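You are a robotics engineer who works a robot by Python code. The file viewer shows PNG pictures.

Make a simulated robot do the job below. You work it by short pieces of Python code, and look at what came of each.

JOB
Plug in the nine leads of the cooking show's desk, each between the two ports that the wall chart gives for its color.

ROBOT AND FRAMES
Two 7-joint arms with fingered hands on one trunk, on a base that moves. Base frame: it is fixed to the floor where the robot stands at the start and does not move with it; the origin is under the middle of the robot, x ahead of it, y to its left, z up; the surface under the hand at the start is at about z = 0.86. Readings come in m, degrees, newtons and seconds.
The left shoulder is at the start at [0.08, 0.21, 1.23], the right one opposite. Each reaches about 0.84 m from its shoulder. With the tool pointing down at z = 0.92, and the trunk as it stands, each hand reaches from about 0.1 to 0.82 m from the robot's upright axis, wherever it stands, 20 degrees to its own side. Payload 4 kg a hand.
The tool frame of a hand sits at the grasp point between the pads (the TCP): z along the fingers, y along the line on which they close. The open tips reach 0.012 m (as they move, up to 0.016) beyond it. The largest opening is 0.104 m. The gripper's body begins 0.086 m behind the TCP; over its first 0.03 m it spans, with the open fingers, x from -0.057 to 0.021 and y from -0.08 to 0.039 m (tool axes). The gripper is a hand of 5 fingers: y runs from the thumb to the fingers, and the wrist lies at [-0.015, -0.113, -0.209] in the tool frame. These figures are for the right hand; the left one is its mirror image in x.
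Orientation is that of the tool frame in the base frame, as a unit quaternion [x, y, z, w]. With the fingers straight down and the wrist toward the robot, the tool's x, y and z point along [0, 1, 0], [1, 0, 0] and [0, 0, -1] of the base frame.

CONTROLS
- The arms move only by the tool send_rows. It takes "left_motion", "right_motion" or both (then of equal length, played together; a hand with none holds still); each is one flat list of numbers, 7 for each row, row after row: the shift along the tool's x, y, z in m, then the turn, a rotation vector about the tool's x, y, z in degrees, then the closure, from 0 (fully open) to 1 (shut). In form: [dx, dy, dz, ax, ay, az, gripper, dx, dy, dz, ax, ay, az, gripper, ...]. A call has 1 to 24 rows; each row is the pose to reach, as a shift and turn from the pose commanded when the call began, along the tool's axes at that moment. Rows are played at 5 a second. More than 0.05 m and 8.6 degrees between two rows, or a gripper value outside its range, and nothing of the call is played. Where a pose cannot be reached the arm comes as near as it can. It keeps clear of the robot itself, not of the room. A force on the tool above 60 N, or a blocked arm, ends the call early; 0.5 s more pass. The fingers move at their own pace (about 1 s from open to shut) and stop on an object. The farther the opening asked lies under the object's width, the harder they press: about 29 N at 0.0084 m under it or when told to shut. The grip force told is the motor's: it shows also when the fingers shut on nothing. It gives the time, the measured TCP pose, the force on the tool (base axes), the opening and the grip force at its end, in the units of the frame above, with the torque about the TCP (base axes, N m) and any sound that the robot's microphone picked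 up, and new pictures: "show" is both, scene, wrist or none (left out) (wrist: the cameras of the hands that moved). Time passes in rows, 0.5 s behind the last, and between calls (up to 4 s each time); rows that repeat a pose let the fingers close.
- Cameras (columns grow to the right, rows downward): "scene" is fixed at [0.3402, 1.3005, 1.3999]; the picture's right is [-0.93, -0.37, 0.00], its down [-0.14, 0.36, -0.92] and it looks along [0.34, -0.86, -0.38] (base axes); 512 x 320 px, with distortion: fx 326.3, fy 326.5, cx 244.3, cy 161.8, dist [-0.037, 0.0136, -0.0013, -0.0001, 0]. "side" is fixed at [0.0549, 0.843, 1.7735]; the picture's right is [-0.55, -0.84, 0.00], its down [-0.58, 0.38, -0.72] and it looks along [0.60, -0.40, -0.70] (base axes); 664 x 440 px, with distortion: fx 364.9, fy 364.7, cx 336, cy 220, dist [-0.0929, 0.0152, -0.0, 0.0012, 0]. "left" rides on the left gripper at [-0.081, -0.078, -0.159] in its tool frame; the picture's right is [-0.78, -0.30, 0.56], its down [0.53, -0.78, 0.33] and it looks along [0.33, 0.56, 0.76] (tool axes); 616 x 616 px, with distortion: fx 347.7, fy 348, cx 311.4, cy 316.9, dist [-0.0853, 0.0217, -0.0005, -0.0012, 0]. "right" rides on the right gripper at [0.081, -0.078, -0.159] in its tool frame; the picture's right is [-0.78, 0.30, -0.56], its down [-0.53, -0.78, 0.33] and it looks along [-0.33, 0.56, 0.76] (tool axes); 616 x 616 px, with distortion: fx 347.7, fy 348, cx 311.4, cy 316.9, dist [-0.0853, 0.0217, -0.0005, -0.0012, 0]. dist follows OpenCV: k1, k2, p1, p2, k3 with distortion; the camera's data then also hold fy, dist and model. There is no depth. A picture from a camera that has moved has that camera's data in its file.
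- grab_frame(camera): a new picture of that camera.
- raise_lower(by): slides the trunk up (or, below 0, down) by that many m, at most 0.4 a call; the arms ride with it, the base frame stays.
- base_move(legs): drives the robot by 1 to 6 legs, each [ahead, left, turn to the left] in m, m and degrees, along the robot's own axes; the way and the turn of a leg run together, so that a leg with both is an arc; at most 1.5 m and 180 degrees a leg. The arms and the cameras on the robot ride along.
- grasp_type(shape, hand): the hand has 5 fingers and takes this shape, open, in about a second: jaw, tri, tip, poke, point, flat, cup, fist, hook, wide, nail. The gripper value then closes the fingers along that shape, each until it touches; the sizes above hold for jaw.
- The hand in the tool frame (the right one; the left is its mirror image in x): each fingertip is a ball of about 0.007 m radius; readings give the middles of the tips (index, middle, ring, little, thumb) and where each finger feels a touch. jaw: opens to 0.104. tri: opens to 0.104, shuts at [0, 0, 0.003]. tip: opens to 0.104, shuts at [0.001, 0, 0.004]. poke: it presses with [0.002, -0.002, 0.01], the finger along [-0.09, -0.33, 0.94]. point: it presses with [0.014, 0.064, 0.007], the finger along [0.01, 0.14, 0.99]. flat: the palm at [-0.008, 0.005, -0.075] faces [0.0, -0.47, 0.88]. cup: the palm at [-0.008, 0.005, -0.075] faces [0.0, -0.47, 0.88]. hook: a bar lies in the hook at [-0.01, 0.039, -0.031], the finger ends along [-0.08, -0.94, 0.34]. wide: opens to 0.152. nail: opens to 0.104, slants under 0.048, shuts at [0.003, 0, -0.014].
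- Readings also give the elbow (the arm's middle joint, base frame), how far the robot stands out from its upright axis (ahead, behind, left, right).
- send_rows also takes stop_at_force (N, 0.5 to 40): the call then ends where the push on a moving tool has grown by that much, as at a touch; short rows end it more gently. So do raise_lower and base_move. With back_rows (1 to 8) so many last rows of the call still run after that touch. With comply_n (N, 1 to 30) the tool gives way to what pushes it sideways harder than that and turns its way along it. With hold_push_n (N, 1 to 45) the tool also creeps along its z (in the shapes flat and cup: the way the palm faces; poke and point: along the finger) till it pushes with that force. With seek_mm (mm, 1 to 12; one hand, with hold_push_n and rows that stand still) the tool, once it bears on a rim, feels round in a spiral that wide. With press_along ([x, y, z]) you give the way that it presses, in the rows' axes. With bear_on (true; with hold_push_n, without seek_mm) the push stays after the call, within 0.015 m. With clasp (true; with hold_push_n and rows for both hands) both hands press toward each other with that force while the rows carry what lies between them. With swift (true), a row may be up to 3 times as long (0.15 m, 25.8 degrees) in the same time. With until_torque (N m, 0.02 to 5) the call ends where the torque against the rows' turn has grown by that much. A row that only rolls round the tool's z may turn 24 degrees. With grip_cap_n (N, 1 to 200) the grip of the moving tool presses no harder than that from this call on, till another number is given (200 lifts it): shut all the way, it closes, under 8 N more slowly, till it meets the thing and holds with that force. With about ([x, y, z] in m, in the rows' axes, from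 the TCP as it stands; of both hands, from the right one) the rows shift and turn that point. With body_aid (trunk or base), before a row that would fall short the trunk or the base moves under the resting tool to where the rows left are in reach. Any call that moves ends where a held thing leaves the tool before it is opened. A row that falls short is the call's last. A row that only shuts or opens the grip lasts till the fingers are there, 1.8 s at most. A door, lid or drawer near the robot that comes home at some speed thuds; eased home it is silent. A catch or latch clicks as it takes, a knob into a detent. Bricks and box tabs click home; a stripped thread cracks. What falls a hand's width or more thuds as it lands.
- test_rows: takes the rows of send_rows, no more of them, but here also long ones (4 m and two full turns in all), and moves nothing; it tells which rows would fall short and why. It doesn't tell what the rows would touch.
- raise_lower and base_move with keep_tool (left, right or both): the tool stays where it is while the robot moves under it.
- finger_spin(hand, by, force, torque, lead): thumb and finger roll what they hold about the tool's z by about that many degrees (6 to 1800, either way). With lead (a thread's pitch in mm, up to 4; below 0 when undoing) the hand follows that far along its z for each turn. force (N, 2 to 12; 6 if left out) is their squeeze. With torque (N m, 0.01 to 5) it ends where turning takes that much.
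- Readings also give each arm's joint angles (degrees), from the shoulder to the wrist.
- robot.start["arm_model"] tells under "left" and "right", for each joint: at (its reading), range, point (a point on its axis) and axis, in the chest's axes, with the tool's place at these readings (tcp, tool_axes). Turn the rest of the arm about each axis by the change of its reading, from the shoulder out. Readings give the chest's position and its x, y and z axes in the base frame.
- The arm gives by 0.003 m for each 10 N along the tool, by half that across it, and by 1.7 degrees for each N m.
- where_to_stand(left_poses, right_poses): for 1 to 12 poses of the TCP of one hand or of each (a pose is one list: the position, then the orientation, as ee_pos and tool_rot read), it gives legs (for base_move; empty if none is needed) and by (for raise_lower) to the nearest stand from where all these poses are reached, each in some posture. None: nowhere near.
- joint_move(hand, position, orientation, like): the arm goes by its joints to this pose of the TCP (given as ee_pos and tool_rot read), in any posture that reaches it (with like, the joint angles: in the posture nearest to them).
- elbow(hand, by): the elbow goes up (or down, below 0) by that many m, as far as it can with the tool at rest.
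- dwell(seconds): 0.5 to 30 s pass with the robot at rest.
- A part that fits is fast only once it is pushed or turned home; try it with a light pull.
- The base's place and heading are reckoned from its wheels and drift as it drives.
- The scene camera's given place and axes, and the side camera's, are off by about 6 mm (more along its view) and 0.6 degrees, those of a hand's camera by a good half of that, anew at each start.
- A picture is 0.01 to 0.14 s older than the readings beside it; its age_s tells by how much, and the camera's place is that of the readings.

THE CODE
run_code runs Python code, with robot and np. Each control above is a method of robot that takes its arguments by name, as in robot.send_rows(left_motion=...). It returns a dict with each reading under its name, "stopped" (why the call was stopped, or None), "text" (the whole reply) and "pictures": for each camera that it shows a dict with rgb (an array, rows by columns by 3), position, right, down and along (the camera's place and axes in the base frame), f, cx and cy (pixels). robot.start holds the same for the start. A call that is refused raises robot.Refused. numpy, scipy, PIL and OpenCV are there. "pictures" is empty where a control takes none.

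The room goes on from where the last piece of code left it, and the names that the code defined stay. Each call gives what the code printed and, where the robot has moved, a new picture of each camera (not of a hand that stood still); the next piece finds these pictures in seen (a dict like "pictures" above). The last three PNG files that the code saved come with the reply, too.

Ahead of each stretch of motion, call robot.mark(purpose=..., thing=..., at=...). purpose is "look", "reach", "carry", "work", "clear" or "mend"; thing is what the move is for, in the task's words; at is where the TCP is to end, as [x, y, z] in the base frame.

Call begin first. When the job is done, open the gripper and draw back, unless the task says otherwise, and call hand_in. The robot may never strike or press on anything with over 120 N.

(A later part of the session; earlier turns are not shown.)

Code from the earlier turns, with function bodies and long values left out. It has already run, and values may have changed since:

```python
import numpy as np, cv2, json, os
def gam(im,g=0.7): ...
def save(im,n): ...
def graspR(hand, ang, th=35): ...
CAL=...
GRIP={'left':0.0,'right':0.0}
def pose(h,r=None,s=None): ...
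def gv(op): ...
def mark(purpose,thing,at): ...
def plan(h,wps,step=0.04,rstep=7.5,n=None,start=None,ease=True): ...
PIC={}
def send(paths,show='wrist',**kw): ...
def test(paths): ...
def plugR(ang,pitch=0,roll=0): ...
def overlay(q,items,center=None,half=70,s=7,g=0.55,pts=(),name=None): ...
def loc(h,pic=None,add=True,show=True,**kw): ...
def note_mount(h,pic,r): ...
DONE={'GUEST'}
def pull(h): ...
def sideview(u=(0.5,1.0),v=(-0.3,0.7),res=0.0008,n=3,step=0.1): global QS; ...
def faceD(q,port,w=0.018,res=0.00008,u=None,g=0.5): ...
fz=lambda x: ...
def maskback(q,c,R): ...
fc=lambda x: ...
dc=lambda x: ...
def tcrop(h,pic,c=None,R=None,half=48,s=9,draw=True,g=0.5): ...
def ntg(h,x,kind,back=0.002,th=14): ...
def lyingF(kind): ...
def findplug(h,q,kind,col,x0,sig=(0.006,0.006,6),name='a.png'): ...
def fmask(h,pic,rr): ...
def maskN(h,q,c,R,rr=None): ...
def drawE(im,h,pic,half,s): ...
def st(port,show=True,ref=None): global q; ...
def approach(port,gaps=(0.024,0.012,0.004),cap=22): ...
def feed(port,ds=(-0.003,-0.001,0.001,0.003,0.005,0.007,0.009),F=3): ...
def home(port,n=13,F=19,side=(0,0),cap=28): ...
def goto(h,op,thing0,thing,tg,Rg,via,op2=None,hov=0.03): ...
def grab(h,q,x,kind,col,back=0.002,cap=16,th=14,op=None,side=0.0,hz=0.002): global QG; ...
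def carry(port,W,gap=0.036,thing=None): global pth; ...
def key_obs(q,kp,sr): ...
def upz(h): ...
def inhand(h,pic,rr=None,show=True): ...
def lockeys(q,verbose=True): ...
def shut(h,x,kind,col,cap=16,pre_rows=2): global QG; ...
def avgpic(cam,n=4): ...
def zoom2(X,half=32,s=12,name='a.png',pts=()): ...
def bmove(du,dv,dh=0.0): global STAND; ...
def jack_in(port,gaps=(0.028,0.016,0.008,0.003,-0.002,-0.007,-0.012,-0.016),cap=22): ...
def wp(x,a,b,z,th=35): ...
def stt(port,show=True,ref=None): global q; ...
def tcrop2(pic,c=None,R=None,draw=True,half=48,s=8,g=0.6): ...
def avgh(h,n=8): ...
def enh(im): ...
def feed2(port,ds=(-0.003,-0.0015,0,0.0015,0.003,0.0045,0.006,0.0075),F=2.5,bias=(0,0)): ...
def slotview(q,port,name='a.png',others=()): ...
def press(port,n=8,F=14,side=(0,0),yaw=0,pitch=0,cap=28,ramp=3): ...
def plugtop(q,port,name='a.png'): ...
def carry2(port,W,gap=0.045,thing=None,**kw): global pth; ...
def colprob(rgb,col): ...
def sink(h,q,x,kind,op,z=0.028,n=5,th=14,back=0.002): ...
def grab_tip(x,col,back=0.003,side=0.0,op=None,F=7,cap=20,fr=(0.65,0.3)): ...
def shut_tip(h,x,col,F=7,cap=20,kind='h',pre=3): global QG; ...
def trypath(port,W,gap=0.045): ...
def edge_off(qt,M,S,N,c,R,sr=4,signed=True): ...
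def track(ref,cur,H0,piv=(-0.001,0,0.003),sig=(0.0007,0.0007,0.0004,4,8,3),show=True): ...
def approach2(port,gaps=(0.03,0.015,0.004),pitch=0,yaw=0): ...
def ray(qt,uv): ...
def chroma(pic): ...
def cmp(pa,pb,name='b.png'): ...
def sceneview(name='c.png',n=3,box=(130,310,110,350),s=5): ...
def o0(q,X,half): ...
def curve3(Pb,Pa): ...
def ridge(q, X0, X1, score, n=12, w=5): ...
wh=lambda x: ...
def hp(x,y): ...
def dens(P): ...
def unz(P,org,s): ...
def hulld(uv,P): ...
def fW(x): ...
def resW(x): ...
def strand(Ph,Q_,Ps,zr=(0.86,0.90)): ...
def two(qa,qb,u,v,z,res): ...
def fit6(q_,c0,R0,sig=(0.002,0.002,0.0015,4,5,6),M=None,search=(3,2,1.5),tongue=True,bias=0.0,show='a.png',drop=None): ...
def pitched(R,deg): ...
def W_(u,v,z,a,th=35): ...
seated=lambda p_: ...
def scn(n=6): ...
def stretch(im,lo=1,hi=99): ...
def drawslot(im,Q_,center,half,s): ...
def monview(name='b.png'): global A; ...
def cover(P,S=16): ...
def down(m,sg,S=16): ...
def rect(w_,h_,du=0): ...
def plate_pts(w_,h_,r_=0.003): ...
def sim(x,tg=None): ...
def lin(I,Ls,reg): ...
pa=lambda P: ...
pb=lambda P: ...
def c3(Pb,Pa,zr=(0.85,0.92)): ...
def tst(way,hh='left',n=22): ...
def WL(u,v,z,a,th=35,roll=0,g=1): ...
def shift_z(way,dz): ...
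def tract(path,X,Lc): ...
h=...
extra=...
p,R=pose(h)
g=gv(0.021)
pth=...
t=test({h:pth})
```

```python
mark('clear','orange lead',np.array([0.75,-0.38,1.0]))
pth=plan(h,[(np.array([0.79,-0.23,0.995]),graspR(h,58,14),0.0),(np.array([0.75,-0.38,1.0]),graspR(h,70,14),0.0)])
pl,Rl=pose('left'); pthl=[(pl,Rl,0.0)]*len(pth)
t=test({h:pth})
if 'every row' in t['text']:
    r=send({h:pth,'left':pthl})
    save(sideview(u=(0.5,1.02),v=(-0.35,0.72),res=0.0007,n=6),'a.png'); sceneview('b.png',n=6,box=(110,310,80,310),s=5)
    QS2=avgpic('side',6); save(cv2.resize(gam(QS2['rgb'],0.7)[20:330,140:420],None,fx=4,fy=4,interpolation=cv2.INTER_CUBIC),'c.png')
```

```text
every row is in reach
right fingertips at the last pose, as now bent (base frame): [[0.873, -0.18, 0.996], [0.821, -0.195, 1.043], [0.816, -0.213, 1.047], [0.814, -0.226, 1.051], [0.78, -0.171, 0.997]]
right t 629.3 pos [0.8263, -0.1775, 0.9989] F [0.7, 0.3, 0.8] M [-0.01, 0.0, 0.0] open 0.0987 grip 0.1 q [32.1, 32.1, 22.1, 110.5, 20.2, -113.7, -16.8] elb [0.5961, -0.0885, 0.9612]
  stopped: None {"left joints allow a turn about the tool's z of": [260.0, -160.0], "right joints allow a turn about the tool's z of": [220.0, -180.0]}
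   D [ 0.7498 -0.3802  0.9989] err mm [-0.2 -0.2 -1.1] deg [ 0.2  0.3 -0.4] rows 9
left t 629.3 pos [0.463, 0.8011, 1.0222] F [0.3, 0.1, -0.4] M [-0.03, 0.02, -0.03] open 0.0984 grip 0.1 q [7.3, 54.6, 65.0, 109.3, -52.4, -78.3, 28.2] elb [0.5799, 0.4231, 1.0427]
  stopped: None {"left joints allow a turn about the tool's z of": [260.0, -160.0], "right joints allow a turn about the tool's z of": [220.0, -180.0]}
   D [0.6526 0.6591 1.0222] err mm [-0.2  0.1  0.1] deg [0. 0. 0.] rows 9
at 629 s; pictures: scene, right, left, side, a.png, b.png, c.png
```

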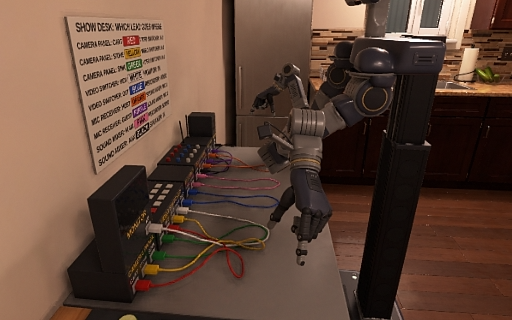

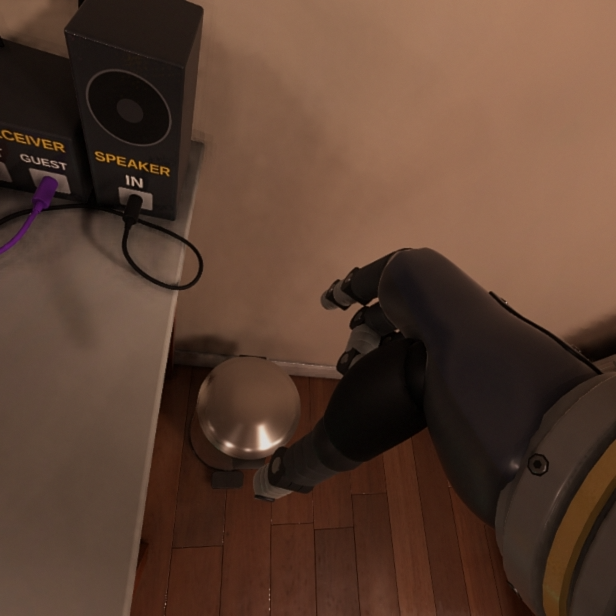

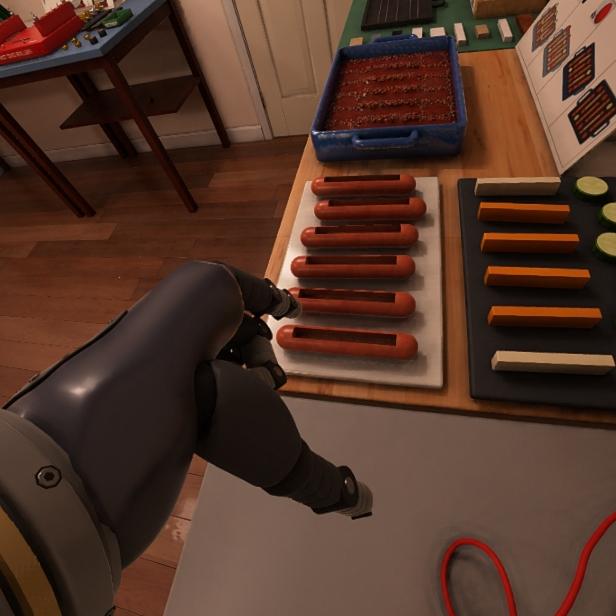

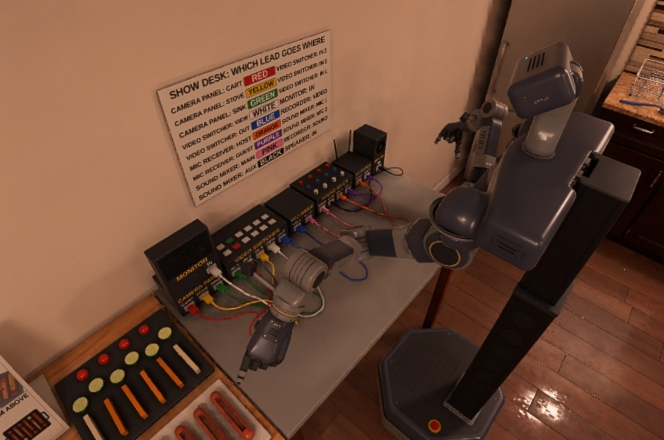

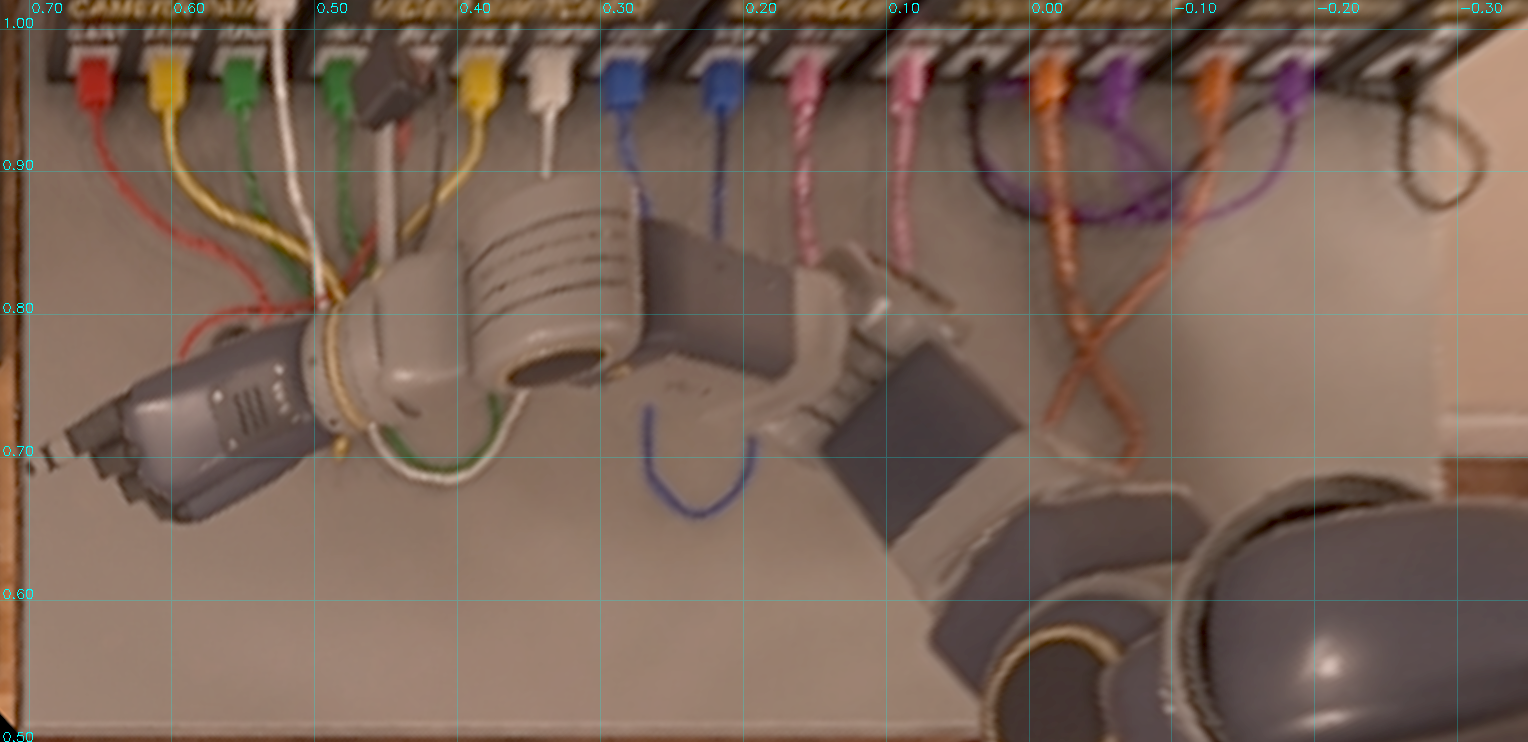

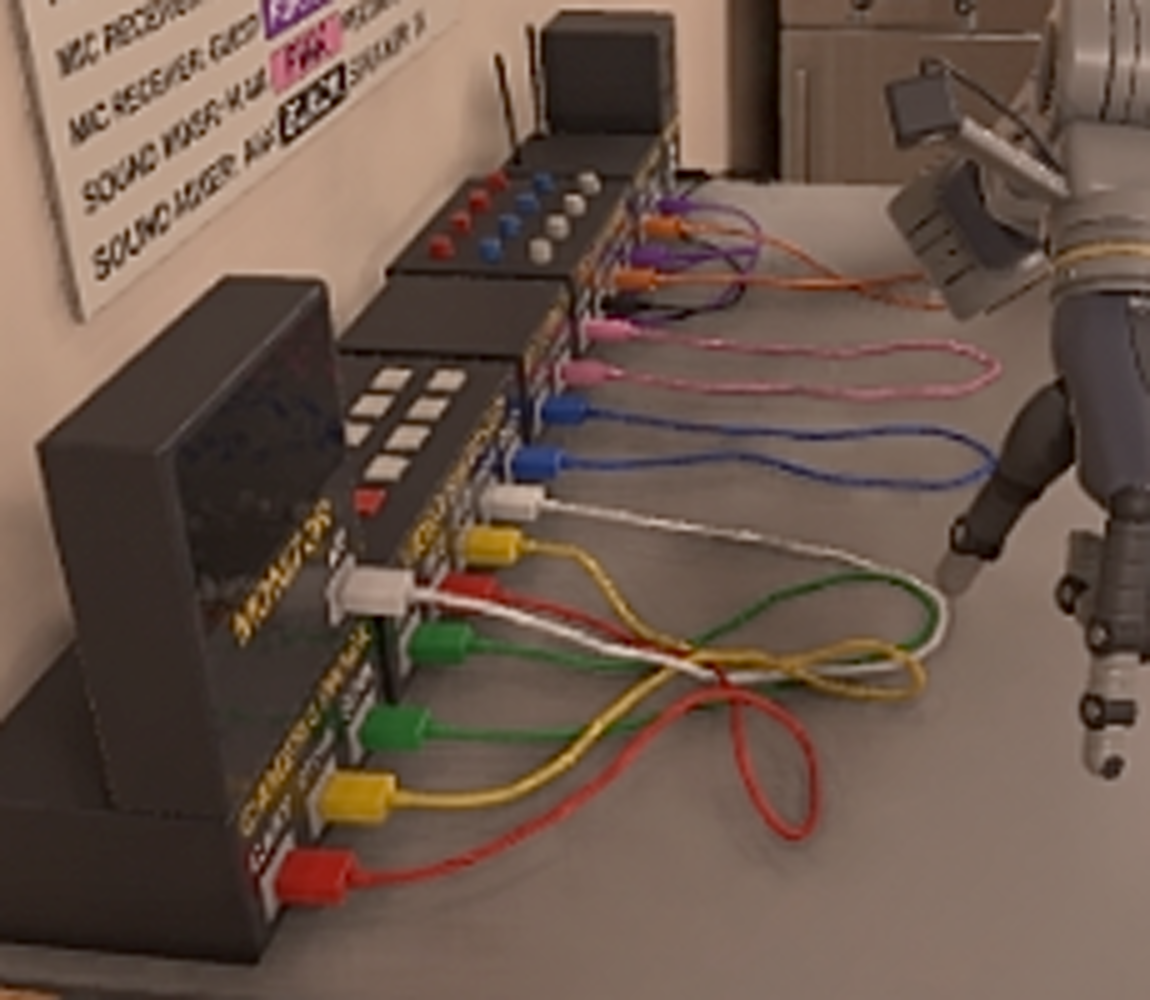

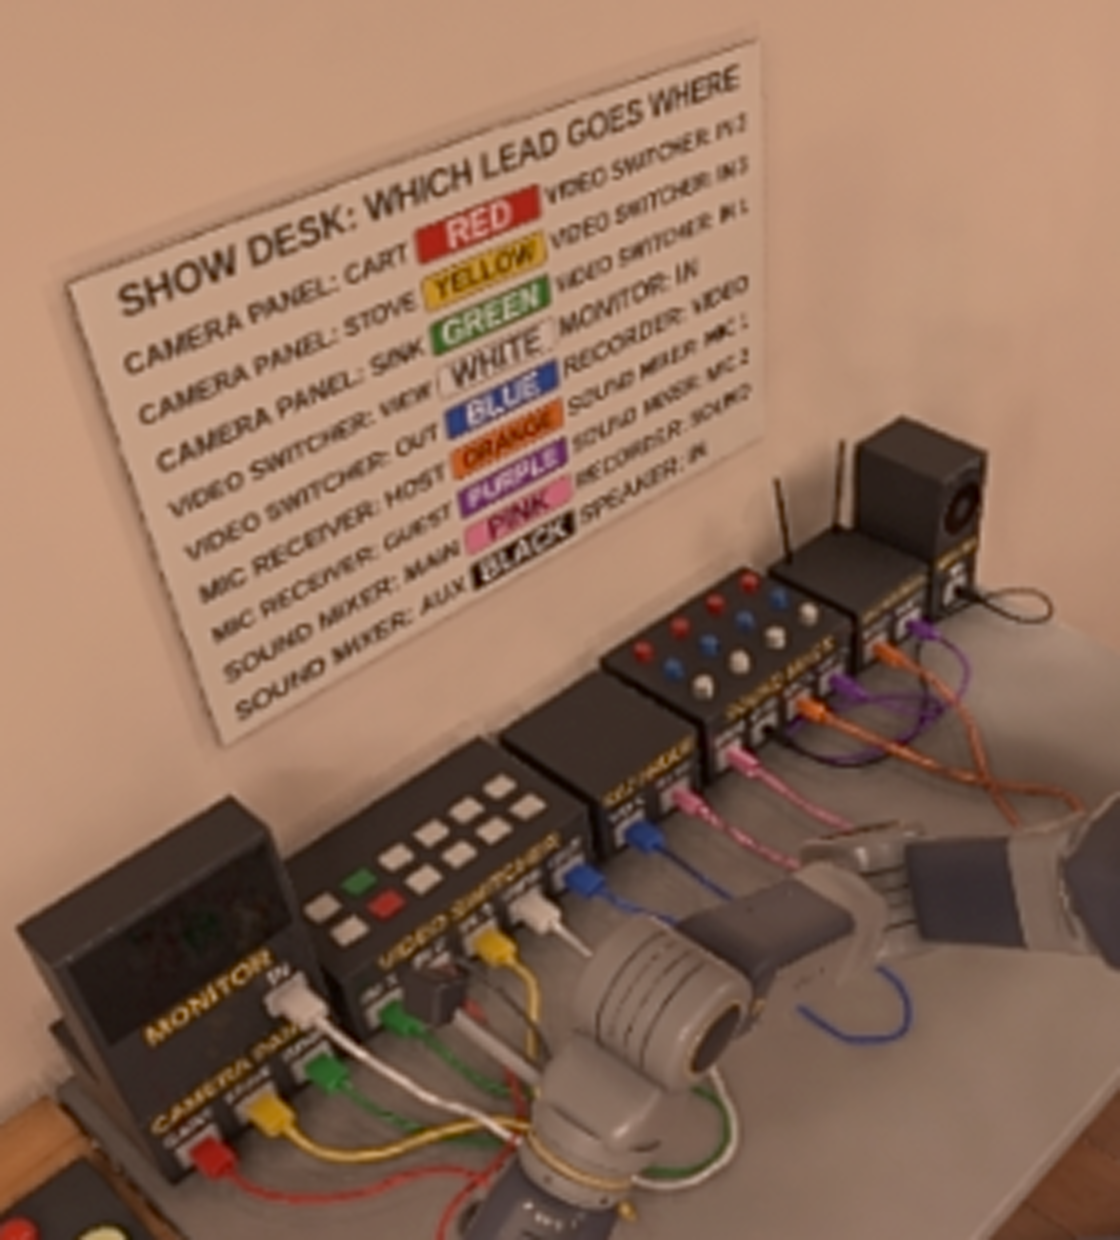

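Request:
hand_in()

```text
Handed in.
```

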